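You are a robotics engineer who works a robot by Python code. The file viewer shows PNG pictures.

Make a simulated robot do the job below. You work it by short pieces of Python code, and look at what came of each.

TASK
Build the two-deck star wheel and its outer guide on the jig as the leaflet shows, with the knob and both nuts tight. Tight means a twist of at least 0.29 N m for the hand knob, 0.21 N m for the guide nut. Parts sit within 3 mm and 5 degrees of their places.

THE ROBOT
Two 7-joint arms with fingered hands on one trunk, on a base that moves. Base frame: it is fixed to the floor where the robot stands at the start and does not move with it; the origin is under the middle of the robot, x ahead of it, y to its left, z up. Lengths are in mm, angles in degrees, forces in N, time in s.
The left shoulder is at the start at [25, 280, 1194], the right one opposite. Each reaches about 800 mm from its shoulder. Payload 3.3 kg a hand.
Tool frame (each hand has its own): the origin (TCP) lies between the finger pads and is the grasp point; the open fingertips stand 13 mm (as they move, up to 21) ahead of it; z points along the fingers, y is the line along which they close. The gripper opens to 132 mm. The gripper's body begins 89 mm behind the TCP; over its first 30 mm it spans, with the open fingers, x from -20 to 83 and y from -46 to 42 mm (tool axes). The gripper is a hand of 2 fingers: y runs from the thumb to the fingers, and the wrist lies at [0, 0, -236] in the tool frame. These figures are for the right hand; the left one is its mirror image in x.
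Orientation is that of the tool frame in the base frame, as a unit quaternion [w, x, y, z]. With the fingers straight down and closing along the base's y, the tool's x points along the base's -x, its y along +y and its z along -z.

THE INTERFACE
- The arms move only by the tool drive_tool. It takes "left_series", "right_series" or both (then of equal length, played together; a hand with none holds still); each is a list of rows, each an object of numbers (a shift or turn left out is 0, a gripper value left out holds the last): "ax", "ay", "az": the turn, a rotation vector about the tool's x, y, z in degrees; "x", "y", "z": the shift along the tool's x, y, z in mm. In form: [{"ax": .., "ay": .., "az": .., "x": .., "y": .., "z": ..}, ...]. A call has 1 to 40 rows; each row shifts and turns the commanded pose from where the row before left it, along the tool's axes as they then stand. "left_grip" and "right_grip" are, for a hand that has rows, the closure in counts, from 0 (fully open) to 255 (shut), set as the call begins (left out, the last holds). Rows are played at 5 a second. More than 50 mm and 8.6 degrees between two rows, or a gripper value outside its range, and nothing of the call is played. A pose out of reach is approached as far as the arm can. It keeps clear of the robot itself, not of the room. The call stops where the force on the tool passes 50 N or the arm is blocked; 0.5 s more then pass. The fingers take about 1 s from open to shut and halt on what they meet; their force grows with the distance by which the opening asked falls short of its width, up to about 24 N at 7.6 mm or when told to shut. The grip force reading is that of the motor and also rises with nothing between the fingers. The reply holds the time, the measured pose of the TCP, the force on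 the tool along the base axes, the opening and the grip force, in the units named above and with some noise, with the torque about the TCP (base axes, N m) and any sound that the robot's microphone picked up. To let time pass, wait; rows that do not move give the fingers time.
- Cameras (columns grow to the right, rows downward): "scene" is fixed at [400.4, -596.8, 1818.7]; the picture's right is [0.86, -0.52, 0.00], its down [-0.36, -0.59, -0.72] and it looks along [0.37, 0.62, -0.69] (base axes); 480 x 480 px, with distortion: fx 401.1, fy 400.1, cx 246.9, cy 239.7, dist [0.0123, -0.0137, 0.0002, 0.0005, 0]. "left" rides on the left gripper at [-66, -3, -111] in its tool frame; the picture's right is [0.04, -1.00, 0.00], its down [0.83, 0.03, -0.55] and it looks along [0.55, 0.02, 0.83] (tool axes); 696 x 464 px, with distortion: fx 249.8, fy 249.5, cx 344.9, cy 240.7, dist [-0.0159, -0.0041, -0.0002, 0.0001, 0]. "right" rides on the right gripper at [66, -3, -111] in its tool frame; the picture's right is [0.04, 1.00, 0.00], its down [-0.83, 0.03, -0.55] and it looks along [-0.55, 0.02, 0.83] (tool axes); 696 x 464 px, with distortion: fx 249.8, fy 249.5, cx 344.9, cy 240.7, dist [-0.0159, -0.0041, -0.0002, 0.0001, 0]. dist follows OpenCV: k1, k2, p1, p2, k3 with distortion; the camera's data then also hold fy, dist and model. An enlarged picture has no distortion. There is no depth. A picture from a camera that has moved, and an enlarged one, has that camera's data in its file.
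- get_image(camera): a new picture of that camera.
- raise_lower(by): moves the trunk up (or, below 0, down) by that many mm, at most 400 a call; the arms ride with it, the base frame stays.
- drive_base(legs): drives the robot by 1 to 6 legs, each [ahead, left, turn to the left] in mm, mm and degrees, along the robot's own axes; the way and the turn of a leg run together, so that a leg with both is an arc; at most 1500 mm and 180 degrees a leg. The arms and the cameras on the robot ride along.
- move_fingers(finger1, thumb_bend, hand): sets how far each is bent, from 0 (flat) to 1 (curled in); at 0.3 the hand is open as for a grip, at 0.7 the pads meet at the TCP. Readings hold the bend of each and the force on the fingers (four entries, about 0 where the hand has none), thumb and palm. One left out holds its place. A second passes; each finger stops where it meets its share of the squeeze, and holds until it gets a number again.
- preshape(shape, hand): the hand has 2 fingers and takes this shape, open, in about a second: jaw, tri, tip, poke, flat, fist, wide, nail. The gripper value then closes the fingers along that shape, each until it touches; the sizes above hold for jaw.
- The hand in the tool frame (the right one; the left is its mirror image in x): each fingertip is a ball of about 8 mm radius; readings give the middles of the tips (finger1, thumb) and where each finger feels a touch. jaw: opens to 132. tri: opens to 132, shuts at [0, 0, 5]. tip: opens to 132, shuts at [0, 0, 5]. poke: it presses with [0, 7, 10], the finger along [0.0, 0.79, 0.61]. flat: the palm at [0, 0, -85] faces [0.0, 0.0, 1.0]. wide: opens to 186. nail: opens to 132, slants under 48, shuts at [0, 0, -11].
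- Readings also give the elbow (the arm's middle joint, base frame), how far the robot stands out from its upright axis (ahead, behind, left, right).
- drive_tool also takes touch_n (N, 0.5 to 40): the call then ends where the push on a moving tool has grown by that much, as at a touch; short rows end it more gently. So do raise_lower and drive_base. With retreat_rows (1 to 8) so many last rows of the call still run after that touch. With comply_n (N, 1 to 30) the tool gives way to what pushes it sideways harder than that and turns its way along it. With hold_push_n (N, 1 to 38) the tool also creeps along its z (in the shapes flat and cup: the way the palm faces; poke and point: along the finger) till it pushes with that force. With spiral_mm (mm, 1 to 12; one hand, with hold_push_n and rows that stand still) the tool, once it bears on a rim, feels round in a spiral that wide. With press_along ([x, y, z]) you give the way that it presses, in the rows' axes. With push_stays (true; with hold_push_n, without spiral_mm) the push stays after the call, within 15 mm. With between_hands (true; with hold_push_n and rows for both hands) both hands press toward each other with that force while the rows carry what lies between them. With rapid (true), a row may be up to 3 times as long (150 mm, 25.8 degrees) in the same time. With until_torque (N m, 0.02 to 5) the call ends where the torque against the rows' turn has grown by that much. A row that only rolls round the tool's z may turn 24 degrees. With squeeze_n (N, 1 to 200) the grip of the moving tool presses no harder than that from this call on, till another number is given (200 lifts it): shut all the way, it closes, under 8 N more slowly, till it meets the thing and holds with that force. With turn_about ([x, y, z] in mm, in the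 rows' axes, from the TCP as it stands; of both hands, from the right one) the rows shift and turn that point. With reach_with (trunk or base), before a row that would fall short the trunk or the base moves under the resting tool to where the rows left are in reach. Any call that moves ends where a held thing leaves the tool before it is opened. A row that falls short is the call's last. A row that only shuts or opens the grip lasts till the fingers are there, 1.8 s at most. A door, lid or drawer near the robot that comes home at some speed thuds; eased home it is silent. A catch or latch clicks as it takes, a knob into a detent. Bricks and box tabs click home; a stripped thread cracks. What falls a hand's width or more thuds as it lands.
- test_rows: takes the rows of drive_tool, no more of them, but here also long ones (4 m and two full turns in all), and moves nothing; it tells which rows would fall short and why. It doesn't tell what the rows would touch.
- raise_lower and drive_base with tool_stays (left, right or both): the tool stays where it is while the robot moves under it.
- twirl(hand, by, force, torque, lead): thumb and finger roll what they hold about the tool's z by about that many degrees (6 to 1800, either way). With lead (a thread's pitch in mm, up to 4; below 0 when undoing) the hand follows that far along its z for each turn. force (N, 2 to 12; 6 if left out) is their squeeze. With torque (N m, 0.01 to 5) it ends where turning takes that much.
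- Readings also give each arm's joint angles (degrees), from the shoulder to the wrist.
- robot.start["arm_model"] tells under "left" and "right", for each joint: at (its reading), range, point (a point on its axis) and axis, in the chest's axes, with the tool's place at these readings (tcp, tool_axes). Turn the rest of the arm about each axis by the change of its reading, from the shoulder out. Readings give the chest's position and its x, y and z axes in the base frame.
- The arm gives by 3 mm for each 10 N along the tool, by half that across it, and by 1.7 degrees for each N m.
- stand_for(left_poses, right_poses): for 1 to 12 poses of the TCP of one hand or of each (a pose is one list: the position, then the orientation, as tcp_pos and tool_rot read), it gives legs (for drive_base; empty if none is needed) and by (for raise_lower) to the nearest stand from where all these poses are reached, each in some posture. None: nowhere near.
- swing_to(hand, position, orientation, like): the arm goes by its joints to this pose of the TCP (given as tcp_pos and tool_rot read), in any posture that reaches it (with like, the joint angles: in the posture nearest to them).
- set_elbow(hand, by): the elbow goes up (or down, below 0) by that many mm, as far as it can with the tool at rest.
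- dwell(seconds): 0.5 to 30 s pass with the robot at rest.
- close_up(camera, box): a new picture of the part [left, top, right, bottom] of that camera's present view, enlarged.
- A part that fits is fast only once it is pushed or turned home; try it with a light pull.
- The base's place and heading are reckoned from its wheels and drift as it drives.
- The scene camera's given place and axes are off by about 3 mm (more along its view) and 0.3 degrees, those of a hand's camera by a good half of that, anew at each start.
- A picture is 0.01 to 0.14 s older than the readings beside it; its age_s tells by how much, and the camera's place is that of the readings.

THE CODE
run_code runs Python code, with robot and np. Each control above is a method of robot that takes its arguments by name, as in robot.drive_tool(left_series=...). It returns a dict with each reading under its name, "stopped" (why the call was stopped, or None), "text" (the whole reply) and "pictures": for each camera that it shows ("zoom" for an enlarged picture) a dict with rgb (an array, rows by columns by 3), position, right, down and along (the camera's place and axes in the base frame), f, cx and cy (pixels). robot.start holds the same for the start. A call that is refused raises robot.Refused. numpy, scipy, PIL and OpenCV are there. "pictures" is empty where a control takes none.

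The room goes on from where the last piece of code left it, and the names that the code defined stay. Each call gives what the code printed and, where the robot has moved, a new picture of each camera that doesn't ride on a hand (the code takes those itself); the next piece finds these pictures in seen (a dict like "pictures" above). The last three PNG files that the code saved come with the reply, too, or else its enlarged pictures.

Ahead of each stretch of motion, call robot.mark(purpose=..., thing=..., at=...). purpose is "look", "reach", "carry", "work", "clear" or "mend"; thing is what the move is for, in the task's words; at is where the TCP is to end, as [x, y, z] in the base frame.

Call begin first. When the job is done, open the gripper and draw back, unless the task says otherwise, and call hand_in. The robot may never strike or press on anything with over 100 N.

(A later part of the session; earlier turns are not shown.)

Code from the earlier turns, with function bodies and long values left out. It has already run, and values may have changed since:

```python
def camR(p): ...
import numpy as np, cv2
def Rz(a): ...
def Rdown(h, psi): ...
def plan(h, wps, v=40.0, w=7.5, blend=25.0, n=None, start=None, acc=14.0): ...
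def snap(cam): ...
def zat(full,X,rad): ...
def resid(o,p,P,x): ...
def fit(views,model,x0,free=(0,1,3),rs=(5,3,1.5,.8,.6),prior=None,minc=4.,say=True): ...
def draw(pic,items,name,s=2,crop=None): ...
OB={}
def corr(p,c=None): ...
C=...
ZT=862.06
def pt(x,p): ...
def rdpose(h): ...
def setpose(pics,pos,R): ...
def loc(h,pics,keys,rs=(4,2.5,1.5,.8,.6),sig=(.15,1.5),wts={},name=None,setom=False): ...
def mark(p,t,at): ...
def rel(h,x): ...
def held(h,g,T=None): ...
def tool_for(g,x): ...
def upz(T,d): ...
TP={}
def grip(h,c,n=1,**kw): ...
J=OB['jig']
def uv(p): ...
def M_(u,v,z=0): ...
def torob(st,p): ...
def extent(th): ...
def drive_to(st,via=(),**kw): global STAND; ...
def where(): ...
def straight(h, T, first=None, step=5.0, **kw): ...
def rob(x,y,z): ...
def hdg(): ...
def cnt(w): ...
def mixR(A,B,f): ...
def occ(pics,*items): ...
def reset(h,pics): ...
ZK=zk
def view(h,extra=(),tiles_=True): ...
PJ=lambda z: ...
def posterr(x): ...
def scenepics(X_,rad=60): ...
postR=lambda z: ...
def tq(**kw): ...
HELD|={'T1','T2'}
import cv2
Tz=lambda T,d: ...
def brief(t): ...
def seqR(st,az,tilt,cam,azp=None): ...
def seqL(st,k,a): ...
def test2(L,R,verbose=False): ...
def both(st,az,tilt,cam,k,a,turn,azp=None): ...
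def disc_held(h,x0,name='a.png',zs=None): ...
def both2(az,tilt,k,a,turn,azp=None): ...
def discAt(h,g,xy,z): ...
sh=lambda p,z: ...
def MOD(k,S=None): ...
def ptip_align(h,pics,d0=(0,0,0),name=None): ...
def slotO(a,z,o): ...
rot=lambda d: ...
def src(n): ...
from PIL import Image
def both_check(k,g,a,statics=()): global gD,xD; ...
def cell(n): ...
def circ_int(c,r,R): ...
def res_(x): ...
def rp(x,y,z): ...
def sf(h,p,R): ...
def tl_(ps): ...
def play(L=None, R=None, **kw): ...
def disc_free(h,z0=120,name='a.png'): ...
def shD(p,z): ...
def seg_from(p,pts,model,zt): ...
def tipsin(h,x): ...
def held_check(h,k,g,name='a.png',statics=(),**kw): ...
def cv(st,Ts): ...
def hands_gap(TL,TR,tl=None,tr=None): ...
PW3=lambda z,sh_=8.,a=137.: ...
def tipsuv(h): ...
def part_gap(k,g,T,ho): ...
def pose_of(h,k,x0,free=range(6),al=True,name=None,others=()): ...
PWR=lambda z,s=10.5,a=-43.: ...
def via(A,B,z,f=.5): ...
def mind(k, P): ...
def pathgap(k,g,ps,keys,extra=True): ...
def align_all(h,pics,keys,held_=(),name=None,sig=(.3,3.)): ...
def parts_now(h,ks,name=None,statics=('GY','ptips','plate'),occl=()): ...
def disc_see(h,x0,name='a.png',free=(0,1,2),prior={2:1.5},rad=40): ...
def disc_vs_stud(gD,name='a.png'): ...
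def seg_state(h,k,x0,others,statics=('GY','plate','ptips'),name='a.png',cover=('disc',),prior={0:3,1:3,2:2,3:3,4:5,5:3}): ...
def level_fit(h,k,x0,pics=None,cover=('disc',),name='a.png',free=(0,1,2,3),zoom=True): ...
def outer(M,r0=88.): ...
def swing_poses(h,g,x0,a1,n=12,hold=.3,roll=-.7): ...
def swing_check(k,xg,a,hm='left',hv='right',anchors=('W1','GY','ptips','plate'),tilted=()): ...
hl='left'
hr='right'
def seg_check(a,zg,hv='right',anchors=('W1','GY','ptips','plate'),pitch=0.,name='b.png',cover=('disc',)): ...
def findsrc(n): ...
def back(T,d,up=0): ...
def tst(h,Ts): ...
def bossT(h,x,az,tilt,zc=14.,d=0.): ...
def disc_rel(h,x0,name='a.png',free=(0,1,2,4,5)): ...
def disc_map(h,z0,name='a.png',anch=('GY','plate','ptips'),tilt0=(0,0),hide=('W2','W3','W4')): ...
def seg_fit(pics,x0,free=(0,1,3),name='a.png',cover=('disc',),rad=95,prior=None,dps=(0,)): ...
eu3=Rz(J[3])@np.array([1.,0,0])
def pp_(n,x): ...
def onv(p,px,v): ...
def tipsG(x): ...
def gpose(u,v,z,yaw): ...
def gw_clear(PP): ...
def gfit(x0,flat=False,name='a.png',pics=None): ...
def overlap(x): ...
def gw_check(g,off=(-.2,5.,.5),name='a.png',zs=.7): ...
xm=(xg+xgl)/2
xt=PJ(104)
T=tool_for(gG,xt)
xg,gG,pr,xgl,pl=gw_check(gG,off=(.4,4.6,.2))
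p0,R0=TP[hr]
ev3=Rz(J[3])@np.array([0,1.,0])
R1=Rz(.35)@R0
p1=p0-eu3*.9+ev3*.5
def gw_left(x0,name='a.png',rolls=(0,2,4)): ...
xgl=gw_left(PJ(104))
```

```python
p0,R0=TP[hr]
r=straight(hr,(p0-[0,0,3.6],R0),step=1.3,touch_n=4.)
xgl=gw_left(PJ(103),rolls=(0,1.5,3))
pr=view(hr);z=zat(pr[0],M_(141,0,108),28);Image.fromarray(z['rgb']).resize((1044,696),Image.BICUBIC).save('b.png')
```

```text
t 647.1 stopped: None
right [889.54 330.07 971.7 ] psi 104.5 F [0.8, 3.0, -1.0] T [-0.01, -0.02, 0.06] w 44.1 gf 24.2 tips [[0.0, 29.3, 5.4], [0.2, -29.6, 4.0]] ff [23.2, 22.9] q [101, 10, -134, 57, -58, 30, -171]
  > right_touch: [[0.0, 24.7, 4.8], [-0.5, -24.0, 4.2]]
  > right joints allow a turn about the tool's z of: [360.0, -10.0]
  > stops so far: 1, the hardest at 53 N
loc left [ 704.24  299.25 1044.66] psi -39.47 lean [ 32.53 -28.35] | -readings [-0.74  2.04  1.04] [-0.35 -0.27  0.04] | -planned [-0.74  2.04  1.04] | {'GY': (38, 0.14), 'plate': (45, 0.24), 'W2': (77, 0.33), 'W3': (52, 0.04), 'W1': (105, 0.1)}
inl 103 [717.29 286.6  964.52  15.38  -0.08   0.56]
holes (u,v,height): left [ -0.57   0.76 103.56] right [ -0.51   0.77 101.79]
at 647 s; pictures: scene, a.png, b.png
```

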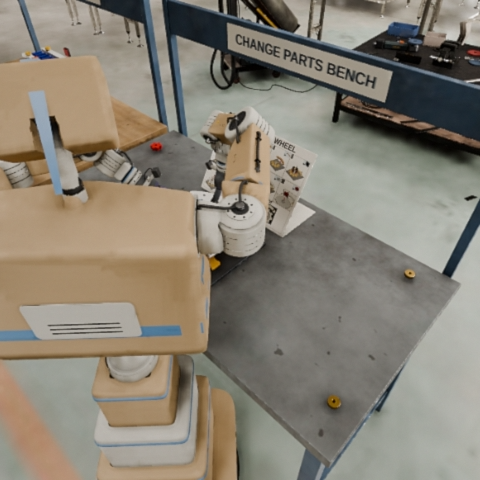

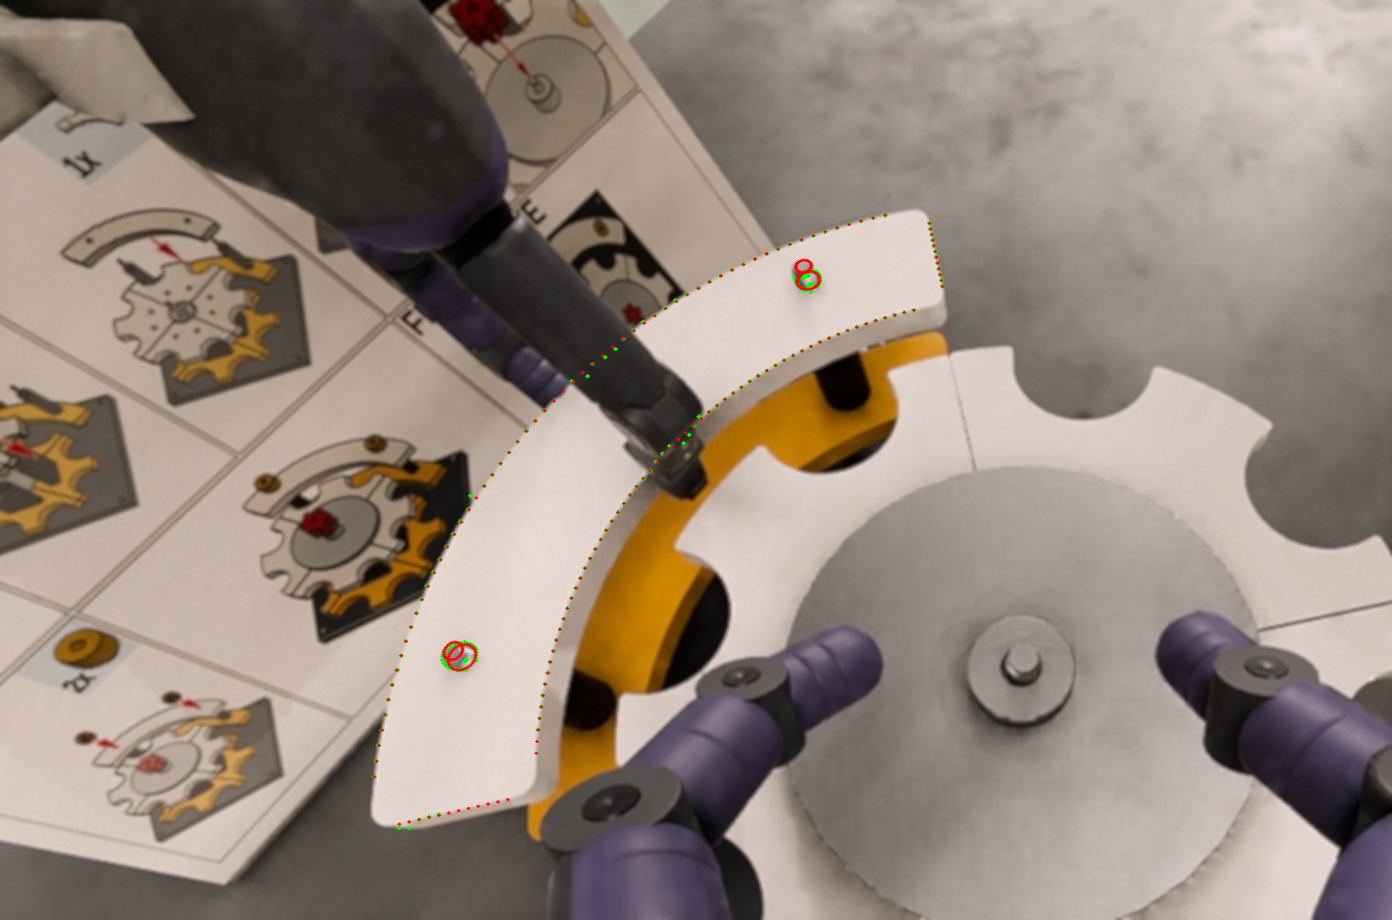

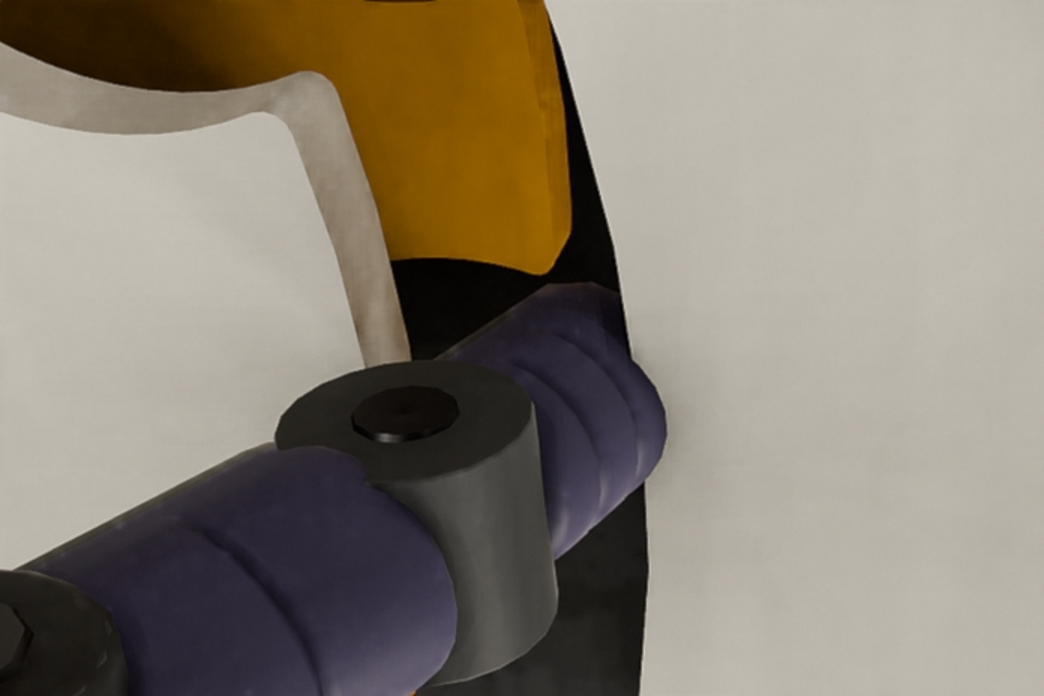

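```python
mark('clear','white guide',TP[hr][0]+[0,0,55])
r=grip(hr,cnt(53),n=2);HELD.discard('GW');TP[hr]=rdpose(hr)
xgl=gw_left(PJ(100.5),rolls=(0,));OB['GW']=PJ(100)
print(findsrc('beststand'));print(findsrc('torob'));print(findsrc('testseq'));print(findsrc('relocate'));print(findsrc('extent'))
```

```text
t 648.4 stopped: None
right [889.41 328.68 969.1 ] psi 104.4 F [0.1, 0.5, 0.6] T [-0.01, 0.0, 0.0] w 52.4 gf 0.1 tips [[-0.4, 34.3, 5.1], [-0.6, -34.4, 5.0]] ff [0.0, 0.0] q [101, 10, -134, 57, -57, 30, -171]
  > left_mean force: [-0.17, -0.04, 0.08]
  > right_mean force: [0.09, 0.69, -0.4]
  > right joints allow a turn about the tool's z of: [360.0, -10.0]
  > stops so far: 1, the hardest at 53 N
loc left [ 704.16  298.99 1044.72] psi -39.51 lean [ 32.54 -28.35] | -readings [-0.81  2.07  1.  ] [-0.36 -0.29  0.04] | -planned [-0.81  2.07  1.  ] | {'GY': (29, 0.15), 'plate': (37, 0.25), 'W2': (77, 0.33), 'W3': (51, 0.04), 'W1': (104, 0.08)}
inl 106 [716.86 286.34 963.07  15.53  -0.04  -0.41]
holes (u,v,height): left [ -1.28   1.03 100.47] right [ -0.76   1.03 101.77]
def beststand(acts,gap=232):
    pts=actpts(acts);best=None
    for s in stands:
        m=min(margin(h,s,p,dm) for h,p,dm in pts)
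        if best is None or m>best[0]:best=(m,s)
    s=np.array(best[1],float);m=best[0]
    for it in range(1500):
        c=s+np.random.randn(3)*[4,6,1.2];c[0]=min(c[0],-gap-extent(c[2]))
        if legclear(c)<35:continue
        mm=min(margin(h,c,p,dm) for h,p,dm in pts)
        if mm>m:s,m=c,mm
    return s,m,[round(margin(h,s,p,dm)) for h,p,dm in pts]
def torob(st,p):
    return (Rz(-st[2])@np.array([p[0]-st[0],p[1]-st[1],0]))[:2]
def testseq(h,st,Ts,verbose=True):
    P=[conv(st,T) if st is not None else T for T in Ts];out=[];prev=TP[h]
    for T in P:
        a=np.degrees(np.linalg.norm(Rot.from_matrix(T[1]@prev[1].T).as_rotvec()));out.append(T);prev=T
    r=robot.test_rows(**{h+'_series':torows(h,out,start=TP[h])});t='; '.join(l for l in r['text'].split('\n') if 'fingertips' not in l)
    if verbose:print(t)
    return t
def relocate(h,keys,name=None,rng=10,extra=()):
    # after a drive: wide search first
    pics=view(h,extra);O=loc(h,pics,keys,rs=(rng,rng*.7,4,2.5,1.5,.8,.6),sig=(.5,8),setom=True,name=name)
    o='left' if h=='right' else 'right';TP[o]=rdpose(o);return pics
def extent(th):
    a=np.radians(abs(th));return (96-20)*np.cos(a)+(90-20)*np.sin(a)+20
at 648 s; pictures: scene, a.png
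```

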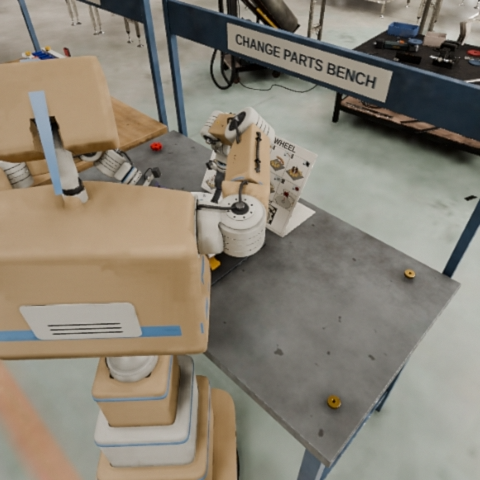

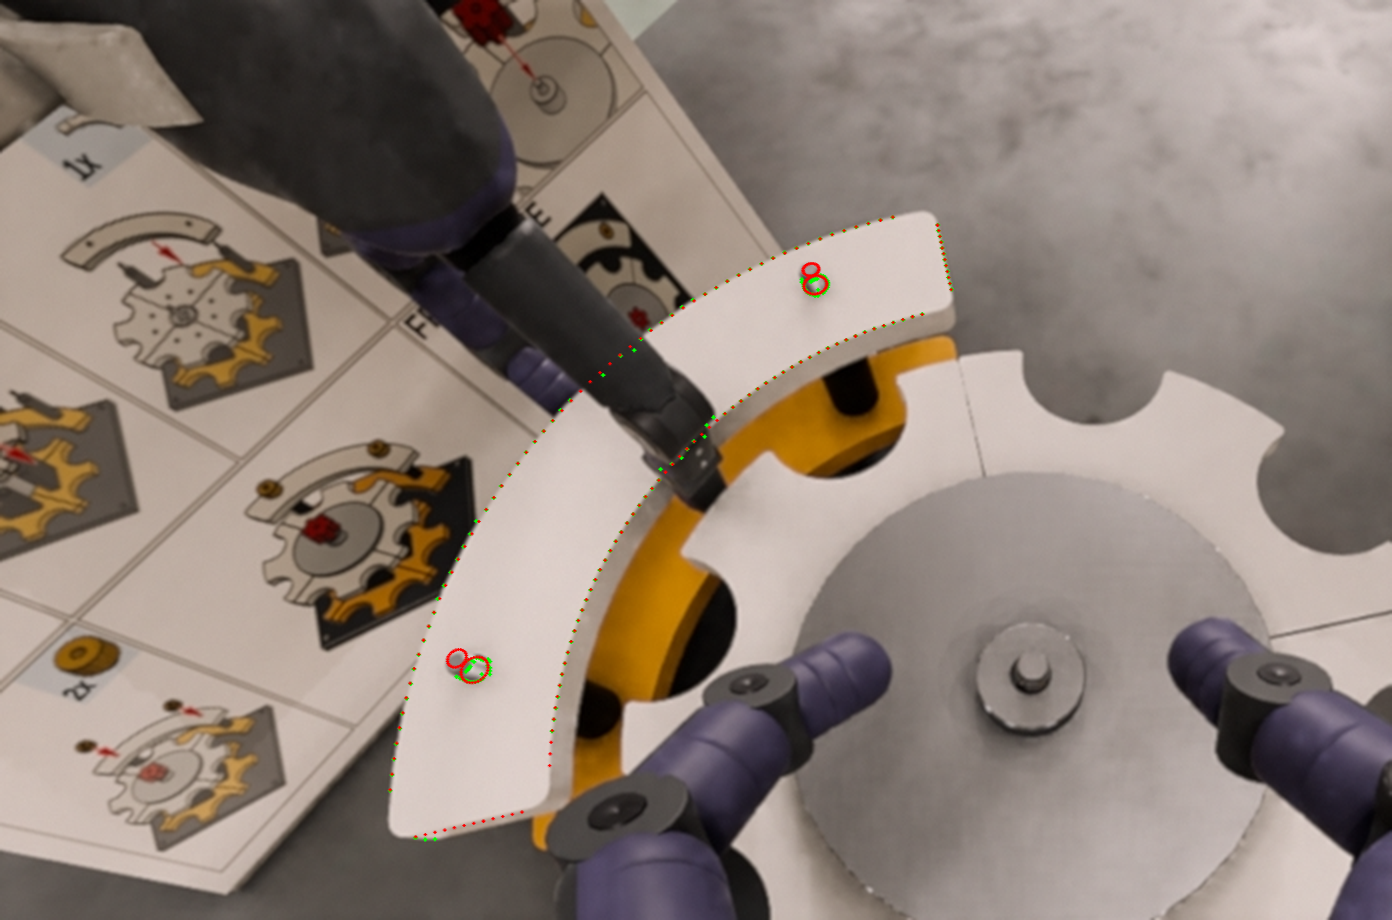

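```python
HS=(-345,342,-63);TP[hl]=rdpose(hl);TP[hr]=rdpose(hr);hd=hdg()
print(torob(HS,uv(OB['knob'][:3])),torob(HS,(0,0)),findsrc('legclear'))
parkR=(rob(290,-350,175),Rdown(hr,hd+8))
trL=(rob(255,470,150),Rdown(hl,hd-62))
WR=[upz(TP[hr],60),parkR];WL=[back(TP[hl],25,20),(rob(350,200,205),mixR(TP[hl][1],trL[1],.7)),trL]
print(tq(left=WL,right=WR,v=42,w=8))
for ps in(-20,-35,-50):
    K=(rob(73,716,30),Rdown(hl,hd+ps));S=(rob(461,152,165),Rdown(hl,hd-100))
    print(ps,tst(hl,WL+[upz(K,60),K,upz(K,100),(rob(330,450,200),Rdown(hl,hd-65)),upz(S,20),S,(S[0],Rz(-110)@S[1]),(S[0],Rz(-220)@S[1]),(S[0],Rz(-320)@S[1])]))
Image.fromarray(ZK['rgb'] if isinstance(ZK,dict) else ZK).save('a.png')
```

```text
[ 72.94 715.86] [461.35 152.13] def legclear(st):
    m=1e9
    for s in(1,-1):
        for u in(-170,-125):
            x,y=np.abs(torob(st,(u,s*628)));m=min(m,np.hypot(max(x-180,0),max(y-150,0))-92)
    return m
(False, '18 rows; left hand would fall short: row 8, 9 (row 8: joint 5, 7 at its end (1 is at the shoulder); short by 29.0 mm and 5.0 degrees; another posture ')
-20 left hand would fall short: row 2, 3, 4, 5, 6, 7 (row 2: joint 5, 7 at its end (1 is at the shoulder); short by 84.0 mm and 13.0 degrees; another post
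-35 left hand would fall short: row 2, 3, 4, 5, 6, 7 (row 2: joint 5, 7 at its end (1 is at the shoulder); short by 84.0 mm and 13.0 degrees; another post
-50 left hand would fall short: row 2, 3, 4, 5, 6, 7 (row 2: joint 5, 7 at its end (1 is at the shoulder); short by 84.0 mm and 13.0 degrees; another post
at 648 s; pictures: scene, a.png
```

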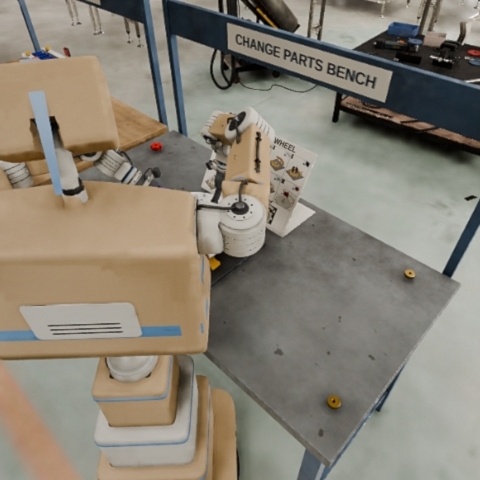

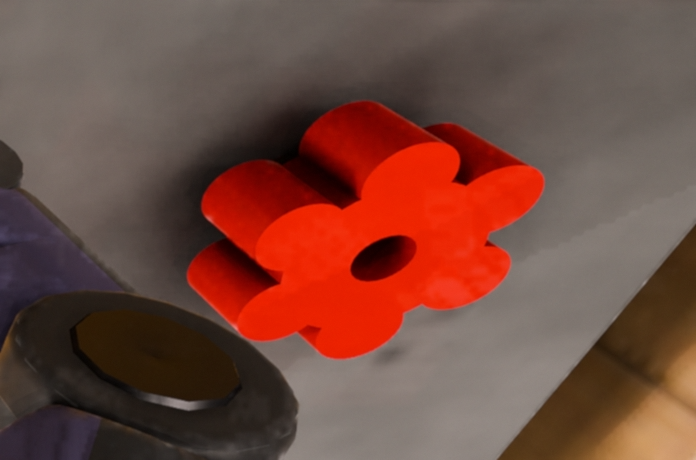

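```python
for pm,pt_ in((-125,-85),(-140,-95),(-150,-110)):
    trL=(rob(255,470,150),Rdown(hl,hd+pt_));WL=[back(TP[hl],25,20),(rob(350,190,205),mixR(TP[hl][1],Rdown(hl,hd+pm),.75)),trL]
    print(pm,pt_,tq(left=WL,right=WR,v=42,w=8))
    for ps,pS in((-35,-105),(-50,-115),(-65,-125)):
        K=(rob(73,716,30),Rdown(hl,hd+ps));S=(rob(461,152,165),Rdown(hl,hd+pS))
        print('   ',ps,pS,tst(hl,WL+[upz(K,60),K,upz(K,100),(rob(330,450,200),Rdown(hl,hd+(ps+pS)/2-10)),upz(S,20),S,(S[0],Rz(-100)@S[1]),(S[0],Rz(-200)@S[1]),(S[0],Rz(-300)@S[1])])[:150])
Image.fromarray(seen['scene']['rgb']).save('a.png')
```

```text
-125 -85 (True, '18 rows; every row is in reach')
    -35 -105 left hand would fall short: row 4, 5, 6, 7 (row 4: joint 3, 5 at its end (1 is at the shoulder); short by 304.0 mm and 49.0 degrees; another posture o
    -50 -115 left hand would fall short: row 4, 5, 6, 7 (row 4: joint 3, 5 at its end (1 is at the shoulder); short by 304.0 mm and 34.0 degrees; another posture o
    -65 -125 left hand would fall short: row 4, 5, 6, 7 (row 4: joint 3, 5 at its end (1 is at the shoulder); short by 304.0 mm and 19.0 degrees; another posture o
-140 -95 (True, '18 rows; every row is in reach')
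    -35 -105 left hand would fall short: row 4, 5, 6, 7 (row 4: joint 3, 5 at its end (1 is at the shoulder); short by 304.0 mm and 58.0 degrees; another posture o
    -50 -115 left hand would fall short: row 4, 5, 6, 7 (row 4: joint 3, 5 at its end (1 is at the shoulder); short by 304.0 mm and 44.0 degrees; another posture o
    -65 -125 left hand would fall short: row 4, 5, 6, 7 (row 4: joint 3, 5 at its end (1 is at the shoulder); short by 304.0 mm and 29.0 degrees; another posture o
-150 -110 (True, '18 rows; every row is in reach')
    -35 -105 left hand would fall short: row 4, 5, 6, 7 (row 4: joint 3, 5 at its end (1 is at the shoulder); short by 304.0 mm and 73.0 degrees; another posture o
    -50 -115 left hand would fall short: row 4, 5, 6, 7 (row 4: joint 3, 5 at its end (1 is at the shoulder); short by 304.0 mm and 58.0 degrees; another posture o
    -65 -125 left hand would fall short: row 4, 5, 6, 7 (row 4: joint 3, 5 at its end (1 is at the shoulder); short by 304.0 mm and 44.0 degrees; another posture o
at 648 s; pictures: scene, a.png
```

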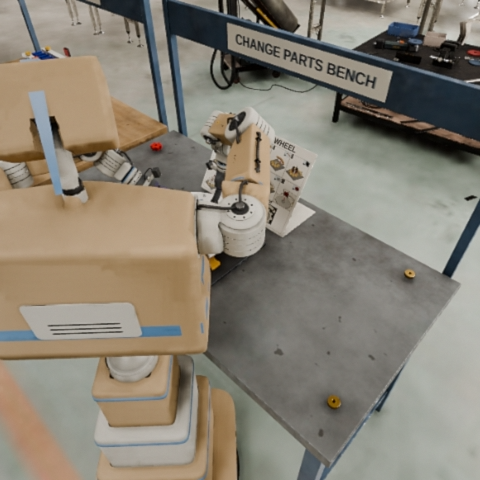

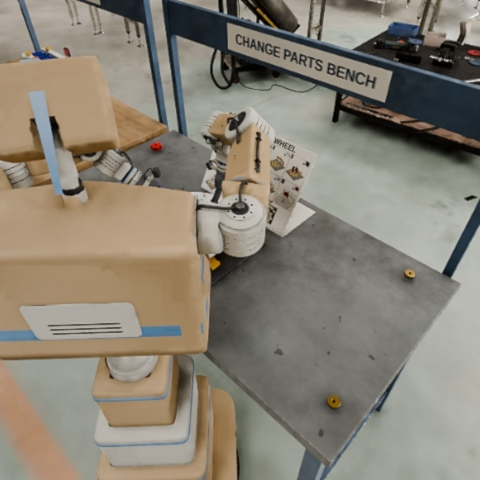

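```python
for pm,pt_ in((-128,-88),):
    trL=(rob(330,520,165),Rdown(hl,hd+pt_));WL=[back(TP[hl],25,20),(rob(375,190,205),mixR(TP[hl][1],Rdown(hl,hd+pm),.75)),trL]
    print(pm,pt_,tq(left=WL,right=WR,v=42,w=8))
    for ps,pS in((-25,-100),(-35,-105),(-50,-115),(-65,-125)):
        K=(rob(73,716,30),Rdown(hl,hd+ps));S=(rob(461,152,165),Rdown(hl,hd+pS));V=(rob(220,660,120),Rdown(hl,hd+ps-22))
        print('   ',ps,pS,tst(hl,WL+[V,upz(K,60),K,upz(K,70),upz(V,40),(rob(400,440,190),Rdown(hl,hd+(ps+pS)/2-10)),upz(S,20),S,(S[0],Rz(-100)@S[1]),(S[0],Rz(-200)@S[1]),(S[0],Rz(-300)@S[1])])[:150])
# hands over the table while the base drives
def sweep(st0,st1,pts,n=9):
    th=np.radians(st1[2]-st0[2]);d=np.array(st1[:2])-st0[:2]
    for f in np.linspace(0,1,n):
        z_=complex(*d)*(np.exp(1j*th*f)-1)/(np.exp(1j*th)-1);c=np.array(st0[:2])+[z_.real,z_.imag];a=st0[2]+np.degrees(th)*f
        print(c.round(0),round(a),'room %.0f'%(-228-extent(a)-c[0]),[(c+(Rz(a)@np.array([*p,0.]))[:2]).round(0).tolist() for p in pts])
sweep(where(),HS,[(330,520),(290,-350)])
Image.fromarray(seen['scene']['rgb']).save('a.png')
```

```text
-128 -88 (True, '19 rows; every row is in reach')
    -25 -100 left hand would fall short: row 4, 5, 6, 7, 8, 9 (row 4: joint 3, 5 at its end (1 is at the shoulder); short by 59.0 mm and 13.0 degrees; another post
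    -35 -105 left hand would fall short: row 4, 5, 6, 7, 8, 9 (row 4: joint 3, 5 at its end (1 is at the shoulder); short by 58.0 mm and 10.0 degrees; another post
    -50 -115 left hand would fall short: row 4, 5, 6, 7, 8, 9 (row 4: joint 3, 5 at its end (1 is at the shoulder); short by 58.0 mm and 5.0 degrees; another postu
    -65 -125 left hand would fall short: row 4, 5, 6, 7, 8, 9 (row 4: joint 3, 5 at its end (1 is at the shoulder); short by 58.0 mm and 0.0 degrees; another postu
[-357. -197.] 46 room 6 [[-500.0, 402.0], [96.0, -233.0]]
[-414. -143.] 32 room 64 [[-412.0, 473.0], [18.0, -284.0]]
[-456.  -77.] 19 room 114 [[-309.0, 521.0], [-70.0, -316.0]]
[-482.   -2.] 5 room 152 [[-198.0, 544.0], [-163.0, -326.0]]
[-490.   76.] -9 room 156 [[-85.0, 540.0], [-255.0, -314.0]]
[-478.  153.] -22 room 134 [[24.0, 510.0], [-342.0, -280.0]]
[-449.  226.] -36 room 99 [[122.0, 455.0], [-419.0, -227.0]]
[-404.  290.] -49 room 54 [[205.0, 378.0], [-481.0, -158.0]]
[-345.  342.] -63 room 0 [[268.0, 284.0], [-525.0, -75.0]]
at 648 s; pictures: scene, a.png
```

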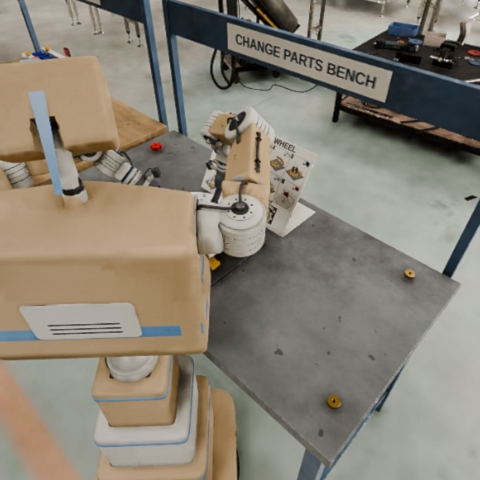

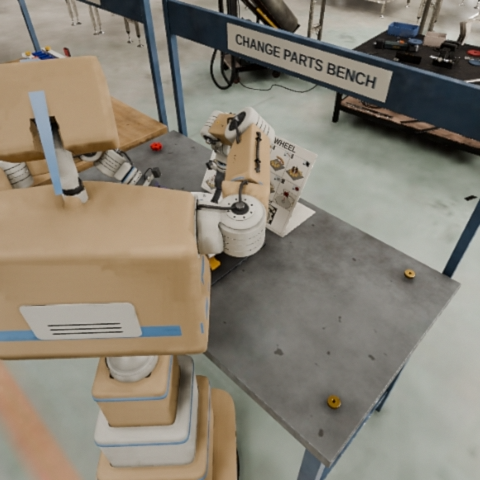

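```python
f=snap('scene')
def sray(px,z=0):
    q=cv2.undistortPoints(np.array([[px]],float),np.array([[401.1,0,246.9],[0,400.1,239.7],[0,0,1]]),np.array([0.0123,-0.0137,0.0002,0.0005,0]))[0,0];f['c']=C['s0'];p=corr(f)
    d=np.array(p['right'])*q[0]+np.array(p['down'])*q[1]+np.array(p['along']);return uv(p['position']+d*(ZT+z-p['position'][2])/d[2]).round(0)
print('table back left',sray((172,131)),'wood corner',sray((167,128)),sray((122,152)),sray((30,183)),'post',sray((165,125)),sray((183,130)))
for x_,y_,z_ in((250,620,120),(220,650,110),(180,680,100)):
  for zm in(190,):
    trL=(rob(x_,y_,z_),Rdown(hl,hd-68));WL=[back(TP[hl],25,20),(rob(385,190,zm),mixR(TP[hl][1],Rdown(hl,hd-128),.75)),(rob(370,460,140),Rdown(hl,hd-98)),trL]
    print(x_,y_,z_,tq(left=WL,right=WR,v=42,w=8))
    K=(rob(73,716,30),Rdown(hl,hd-50));S=(rob(461,152,165),Rdown(hl,hd-112))
    print('   ',tst(hl,WL+[upz(K,50),K,upz(K,50),(rob(250,620,100),Rdown(hl,hd-70)),(rob(390,430,165),Rdown(hl,hd-92)),upz(S,20),S,(S[0],Rz(-100)@S[1]),(S[0],Rz(-200)@S[1]),(S[0],Rz(-300)@S[1])])[:150])
sweep(where(),HS,[(250,620),(180,680)])
z1=robot.close_up(camera='scene',box=[0,40,220,220])['pictures']['zoom'];Image.fromarray(z1['rgb']).resize((1000,1000)).save('a.png')
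```

```text
table back left [483. 691.] wood corner [485. 732.] [211. 705.] [-177.  775.] post [497. 762.] [526. 660.]
250 620 120 (True, '22 rows; every row is in reach')
    every row is in reach
220 650 110 (True, '23 rows; every row is in reach')
    every row is in reach
180 680 100 (True, '25 rows; every row is in reach')
    every row is in reach
[-357. -197.] 46 room 6 [[-627.0, 415.0], [-719.0, 406.0]]
[-414. -143.] 32 room 64 [[-533.0, 515.0], [-624.0, 529.0]]
[-456.  -77.] 19 room 114 [[-417.0, 591.0], [-502.0, 625.0]]
[-482.   -2.] 5 room 152 [[-287.0, 637.0], [-362.0, 691.0]]
[-490.   76.] -9 room 156 [[-150.0, 651.0], [-210.0, 721.0]]
[-478.  153.] -22 room 134 [[-13.0, 633.0], [-55.0, 715.0]]
[-449.  226.] -36 room 99 [[116.0, 583.0], [94.0, 673.0]]
[-404.  290.] -49 room 54 [[229.0, 504.0], [229.0, 596.0]]
[-345.  342.] -63 room 0 [[321.0, 401.0], [343.0, 490.0]]
at 648 s; pictures: scene, a.png
```

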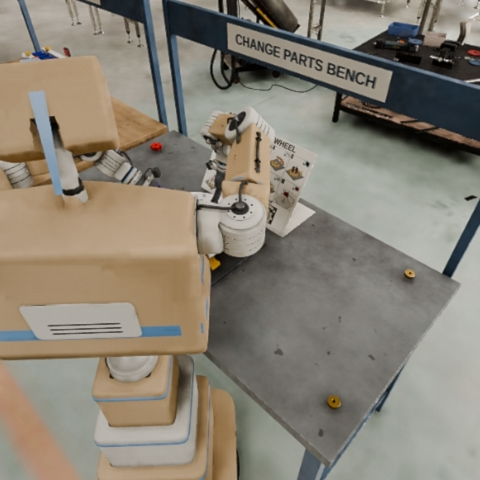

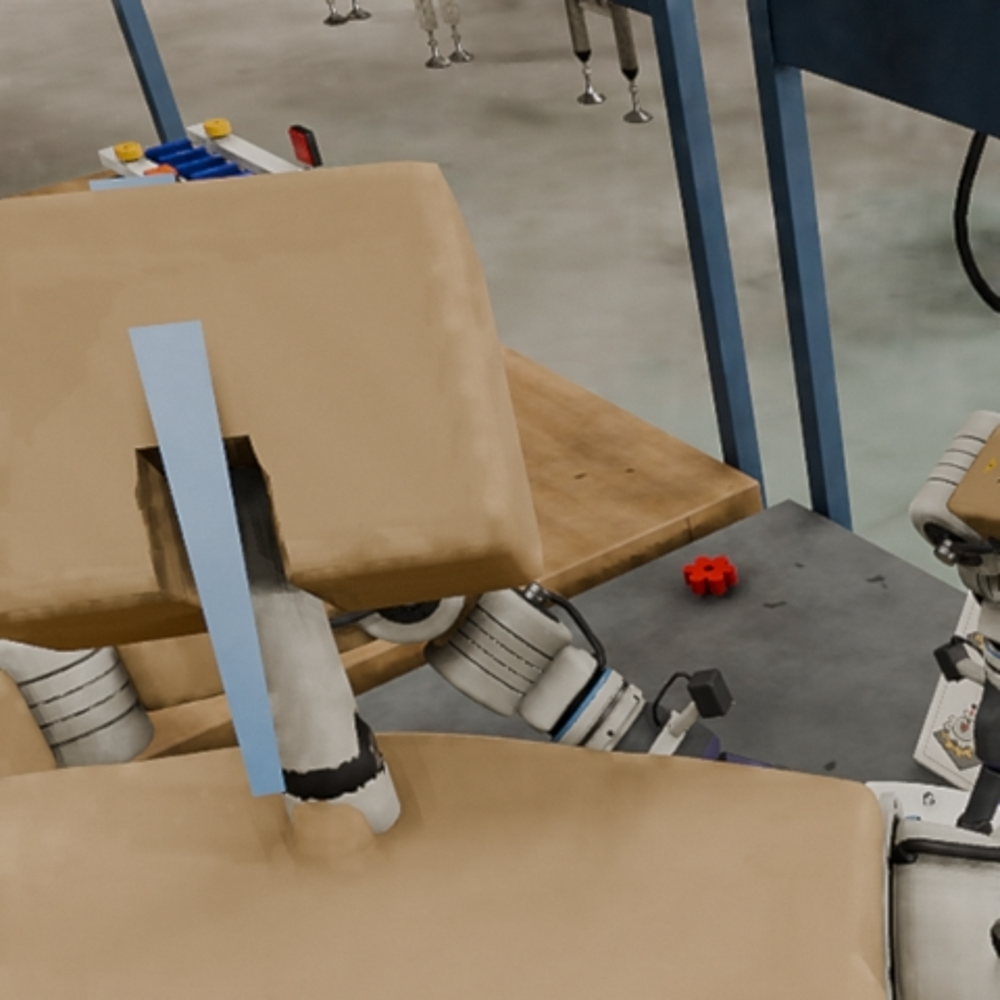

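```python
trL=(rob(250,620,120),Rdown(hl,hd-68));WL=[back(TP[hl],25,20),(rob(385,190,190),mixR(TP[hl][1],Rdown(hl,hd-128),.75)),(rob(370,460,140),Rdown(hl,hd-98)),trL]
PL=plan(hl,WL,42,8,start=TP[hl]);PR=plan(hr,[upz(TP[hr],62),parkR],30,7.5,blend=25,acc=8,start=TP[hr]);PR=PR+[PR[-1]]*(len(PL)-len(PR));print(len(PL),len(PR),test2(PL,PR));print([(uv(p).round(0).tolist(),round(p[2]-ZT)) for p,R in PR[:6]])
mark('reach','hand knob',OB['knob'][:3]+[0,0,30])
r=play(PL,PR,left_grip=cnt(64))
pr=view(hr);Image.fromarray(pr[0]['rgb']).resize((1044,696),Image.BICUBIC).save('b.png')
r=drive_to(HS)
pl=view(hl);Image.fromarray(pl[0]['rgb']).resize((1044,696),Image.BICUBIC).save('a.png')
```

```text
22 22 every row is in reach
[([176.0, -4.0], 111), ([176.0, -4.0], 123), ([176.0, -4.0], 143), ([175.0, -9.0], 166), ([166.0, -33.0], 170), ([156.0, -61.0], 171)]
t 653.9 stopped: None
left [  4.45 521.49 980.  ] psi -6.9 F [0.6, 0.3, -0.9] T [-0.01, 0.06, -0.02] w 63.9 gf 0.1 tips [[0.6, 39.4, 5.4], [-0.3, -41.1, 4.8]] ff [0.0, 0.0] q [117, 89, -123, 83, -83, 2, 106]
right [ 872.32   87.45 1038.3 ] psi 69.4 F [-1.0, 1.1, 0.0] T [0.03, 0.02, 0.02] w 52.7 gf 0.0 tips [[-0.4, 34.3, 5.1], [-0.6, -34.4, 5.0]] ff [0.0, 0.0] q [122, 57, -123, 131, -75, 9, -118]
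  > left joints allow a turn about the tool's z of: [270.0, -60.0]
  > right joints allow a turn about the tool's z of: [290.0, -50.0]
  > stops so far: 1, the hardest at 53 N
[[-79.6, 624.5, -108.88]] now at [-343.6   352.08  -62.32]
t 659.0 stopped: None
left [917.54 775.53 979.  ] psi -115.0 F [-0.3, 0.0, 0.7] T [0.01, -0.03, -0.04] w 63.9 gf 0.0 tips [[0.6, 39.4, 5.4], [-0.3, -41.1, 4.8]] ff [0.0, 0.0] q [117, 88, -124, 83, -83, 2, 106]
right [ 237.54   83.87 1038.9 ] psi -38.6 F [0.0, 0.9, -0.8] T [0.02, 0.0, 0.01] w 52.7 gf 0.2 tips [[-0.4, 34.3, 5.1], [-0.6, -34.4, 5.0]] ff [0.0, 0.1] q [122, 57, -123, 131, -75, 9, -118]
  > stops so far: 1, the hardest at 53 N
  > cut short: leg 1
at 659 s; pictures: scene, b.png, a.png
```

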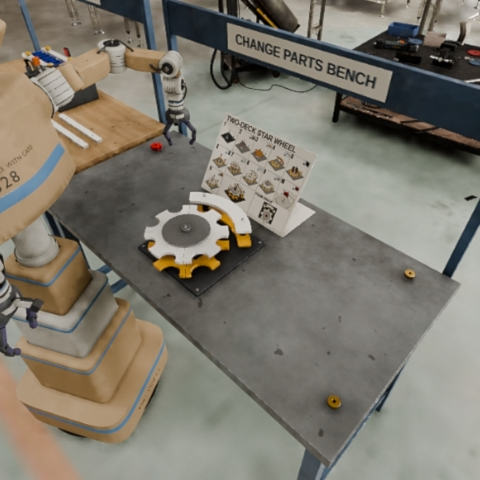

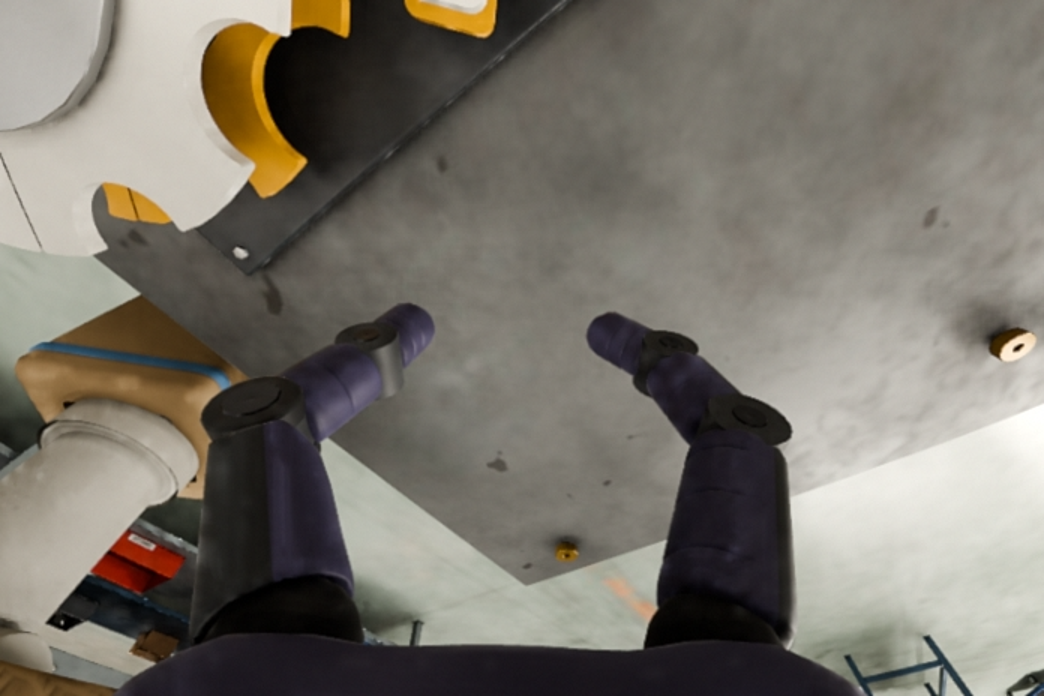

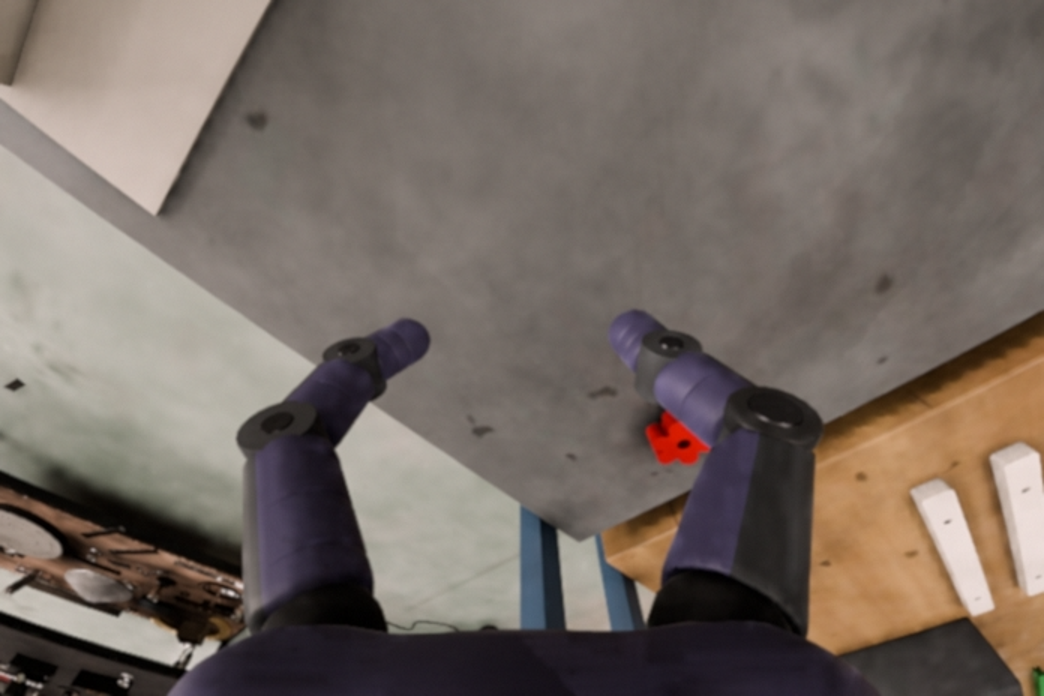

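```python
print([l for l in r['text'].split('\n') if not l.startswith(('left_','right_'))])
def scene_all(keys,name='a.png'):
    out={}
    for k in keys:
        M=MOD(k);x0=OB[k].copy();c=pt(x0,M[0].mean(0));sp=scenepics([c],150 if k[0]=='G' else 100)
        Mk=outer(M,80) if k[0]=='W' else M
        x,O=fit(sp,Mk,x0,free=(0,1,3) if k!='disc' else (0,1),rs=(2,1.2,.8,.6),minc=2.,say=False);n=(np.abs(resid(O[0],corr(sp[0]),Mk[0],x))<.25).sum()
        print(k,'inl %d/%d'%(n,len(Mk[0])),'middle off',(Rz(-J[3])@(pt(x,M[0].mean(0))-c))[:2].round(1),'yaw %.2f'%(x[3]-x0[3]))
    sp=scenepics([M_(45,0,90)],190);draw(sp[0],[(outer(MOD(k),80) if k[0]=='W' else MOD(k),OB[k]) for k in keys],name,s=2.4)
scene_all(['W1','W2','W3','W4','GW','disc'])
z=scenepics([postR(95)[:3]],45)[0];Image.fromarray(z['rgb']).resize((900,900),Image.BICUBIC).save('b.png')
```

```text
['t: 659.0', 'trunk travel left (down, up): [-593.0, 168.0]', 'robot x, y, heading: [292.7, 532.9, -45.9]', 'stands out: [384.0, 297.0, 662.0, 580.0]', 'chest position: [294.6, 529.2, 1309.3]', 'chest axes: [[0.6974, -0.7166, -0.008], [0.7166, 0.6975, -0.0006], [0.006, -0.0053, 1.0]]', 'stops so far: 1, the hardest at 53 N', 'cut short: leg 1']
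W1 inl 82/108 middle off [ 0.1 -0.6] yaw -0.17
W2 inl 82/108 middle off [-0.1 -1.1] yaw -0.64
W3 inl 88/108 middle off [ 0.4 -1.1] yaw -0.14
W4 inl 100/108 middle off [ 0.4 -0.8] yaw 0.01
GW inl 154/204 middle off [-0.3 -0.8] yaw -0.12
disc inl 60/150 middle off [1.  1.1] yaw 0.00
at 659 s; pictures: a.png, b.png
```

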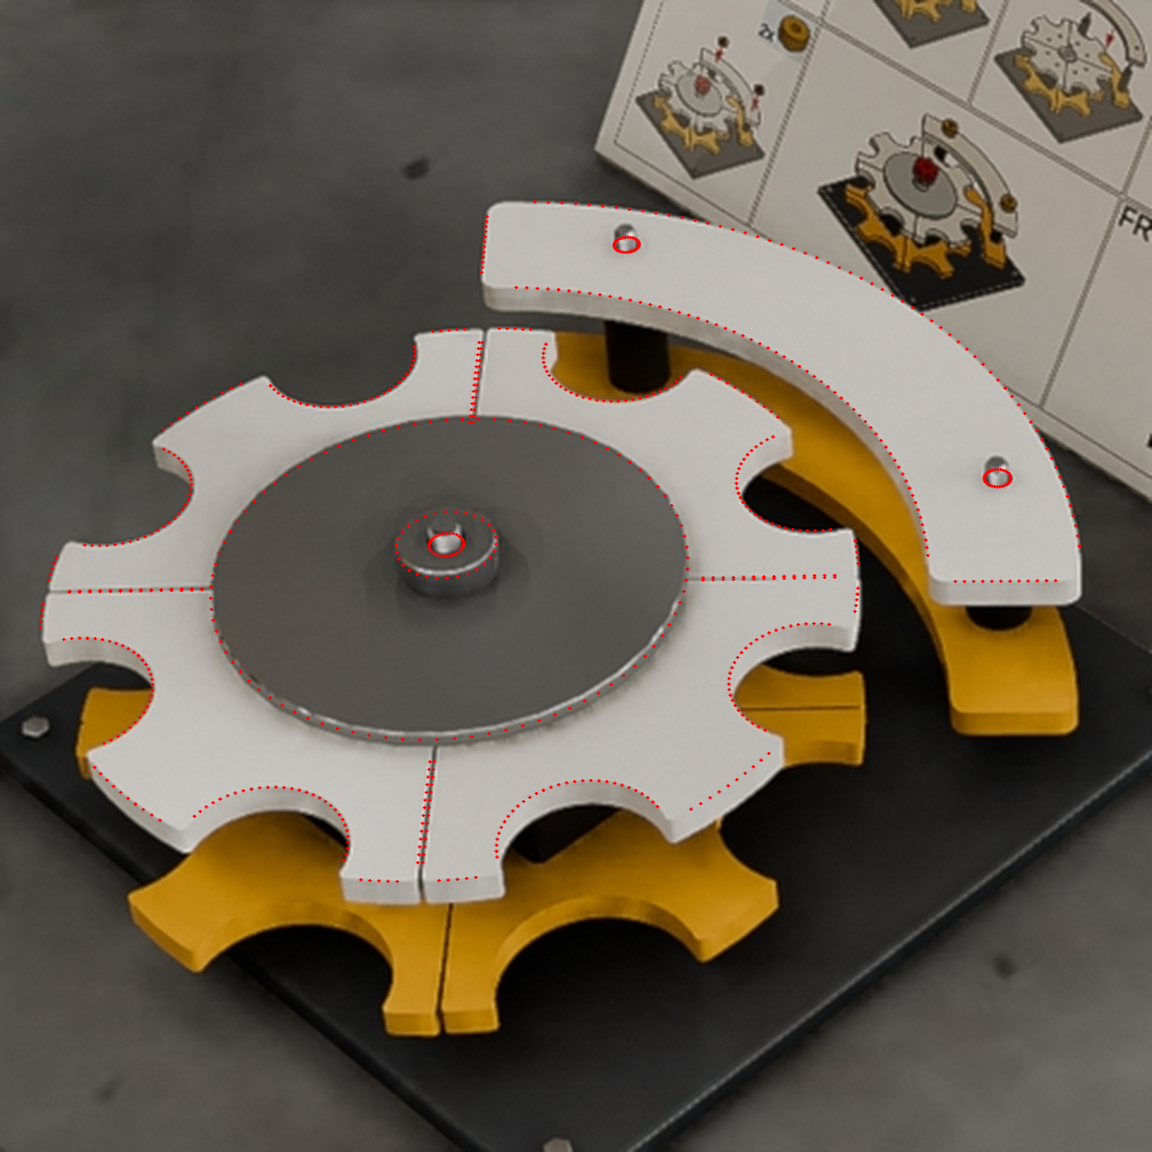

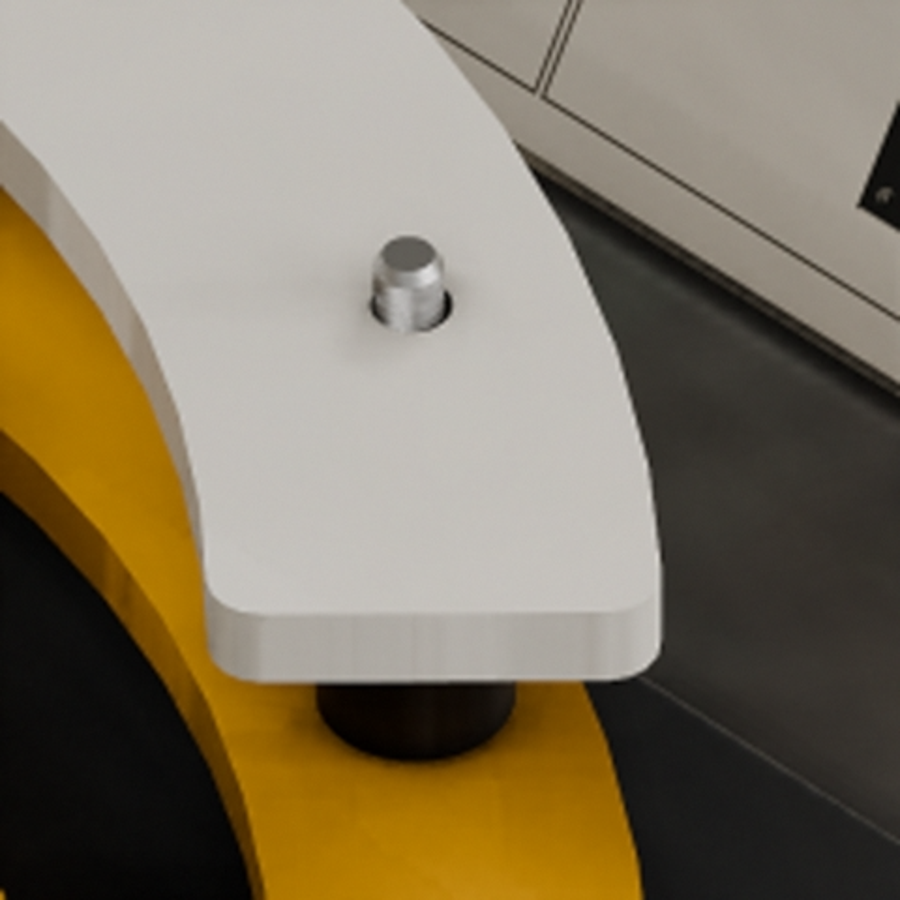

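```python
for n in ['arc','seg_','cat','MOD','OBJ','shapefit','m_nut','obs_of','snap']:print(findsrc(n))
z=scenepics([OB['knob'][:3]+[0,0,15]],40)[0];ZKs=z;Image.fromarray(z['rgb']).resize((900,900),Image.BICUBIC).save('a.png')
print(z['rgb'].shape,z['f'])
```

```text
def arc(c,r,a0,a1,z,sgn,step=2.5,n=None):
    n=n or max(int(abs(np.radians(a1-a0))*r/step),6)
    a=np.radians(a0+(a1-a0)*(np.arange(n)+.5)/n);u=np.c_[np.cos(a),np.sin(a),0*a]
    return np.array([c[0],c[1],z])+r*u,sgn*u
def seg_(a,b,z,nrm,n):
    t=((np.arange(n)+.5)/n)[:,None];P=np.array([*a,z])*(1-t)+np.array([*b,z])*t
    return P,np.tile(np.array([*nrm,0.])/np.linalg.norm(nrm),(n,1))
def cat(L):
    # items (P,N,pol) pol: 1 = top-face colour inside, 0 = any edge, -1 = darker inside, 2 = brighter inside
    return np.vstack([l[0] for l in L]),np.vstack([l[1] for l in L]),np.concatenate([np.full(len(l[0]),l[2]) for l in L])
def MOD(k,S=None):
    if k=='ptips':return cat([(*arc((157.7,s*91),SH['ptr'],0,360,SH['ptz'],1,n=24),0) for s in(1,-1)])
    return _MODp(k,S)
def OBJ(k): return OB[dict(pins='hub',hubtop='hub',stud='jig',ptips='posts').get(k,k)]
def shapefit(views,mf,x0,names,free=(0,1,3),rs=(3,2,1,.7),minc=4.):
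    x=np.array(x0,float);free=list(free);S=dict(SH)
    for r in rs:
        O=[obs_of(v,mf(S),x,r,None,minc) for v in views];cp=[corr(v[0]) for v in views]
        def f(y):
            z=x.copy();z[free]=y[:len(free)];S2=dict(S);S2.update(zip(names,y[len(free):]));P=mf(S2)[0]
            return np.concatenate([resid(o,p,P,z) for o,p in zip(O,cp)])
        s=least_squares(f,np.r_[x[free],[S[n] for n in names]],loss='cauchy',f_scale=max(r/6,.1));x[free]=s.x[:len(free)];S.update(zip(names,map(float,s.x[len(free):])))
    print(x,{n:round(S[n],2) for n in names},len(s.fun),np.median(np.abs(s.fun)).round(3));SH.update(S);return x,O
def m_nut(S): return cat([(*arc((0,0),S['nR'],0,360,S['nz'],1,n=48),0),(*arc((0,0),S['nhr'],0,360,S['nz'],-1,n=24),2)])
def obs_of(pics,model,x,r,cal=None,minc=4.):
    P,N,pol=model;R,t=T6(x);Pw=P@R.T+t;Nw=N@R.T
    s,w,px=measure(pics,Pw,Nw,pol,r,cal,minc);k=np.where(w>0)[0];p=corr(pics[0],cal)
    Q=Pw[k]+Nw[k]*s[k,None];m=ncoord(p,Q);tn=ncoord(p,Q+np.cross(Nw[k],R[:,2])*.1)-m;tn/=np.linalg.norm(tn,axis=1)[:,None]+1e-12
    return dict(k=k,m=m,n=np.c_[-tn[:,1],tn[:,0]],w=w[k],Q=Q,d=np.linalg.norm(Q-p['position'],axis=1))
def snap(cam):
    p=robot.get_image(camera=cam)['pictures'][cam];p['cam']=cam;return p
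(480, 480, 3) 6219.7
at 659 s; pictures: a.png
```

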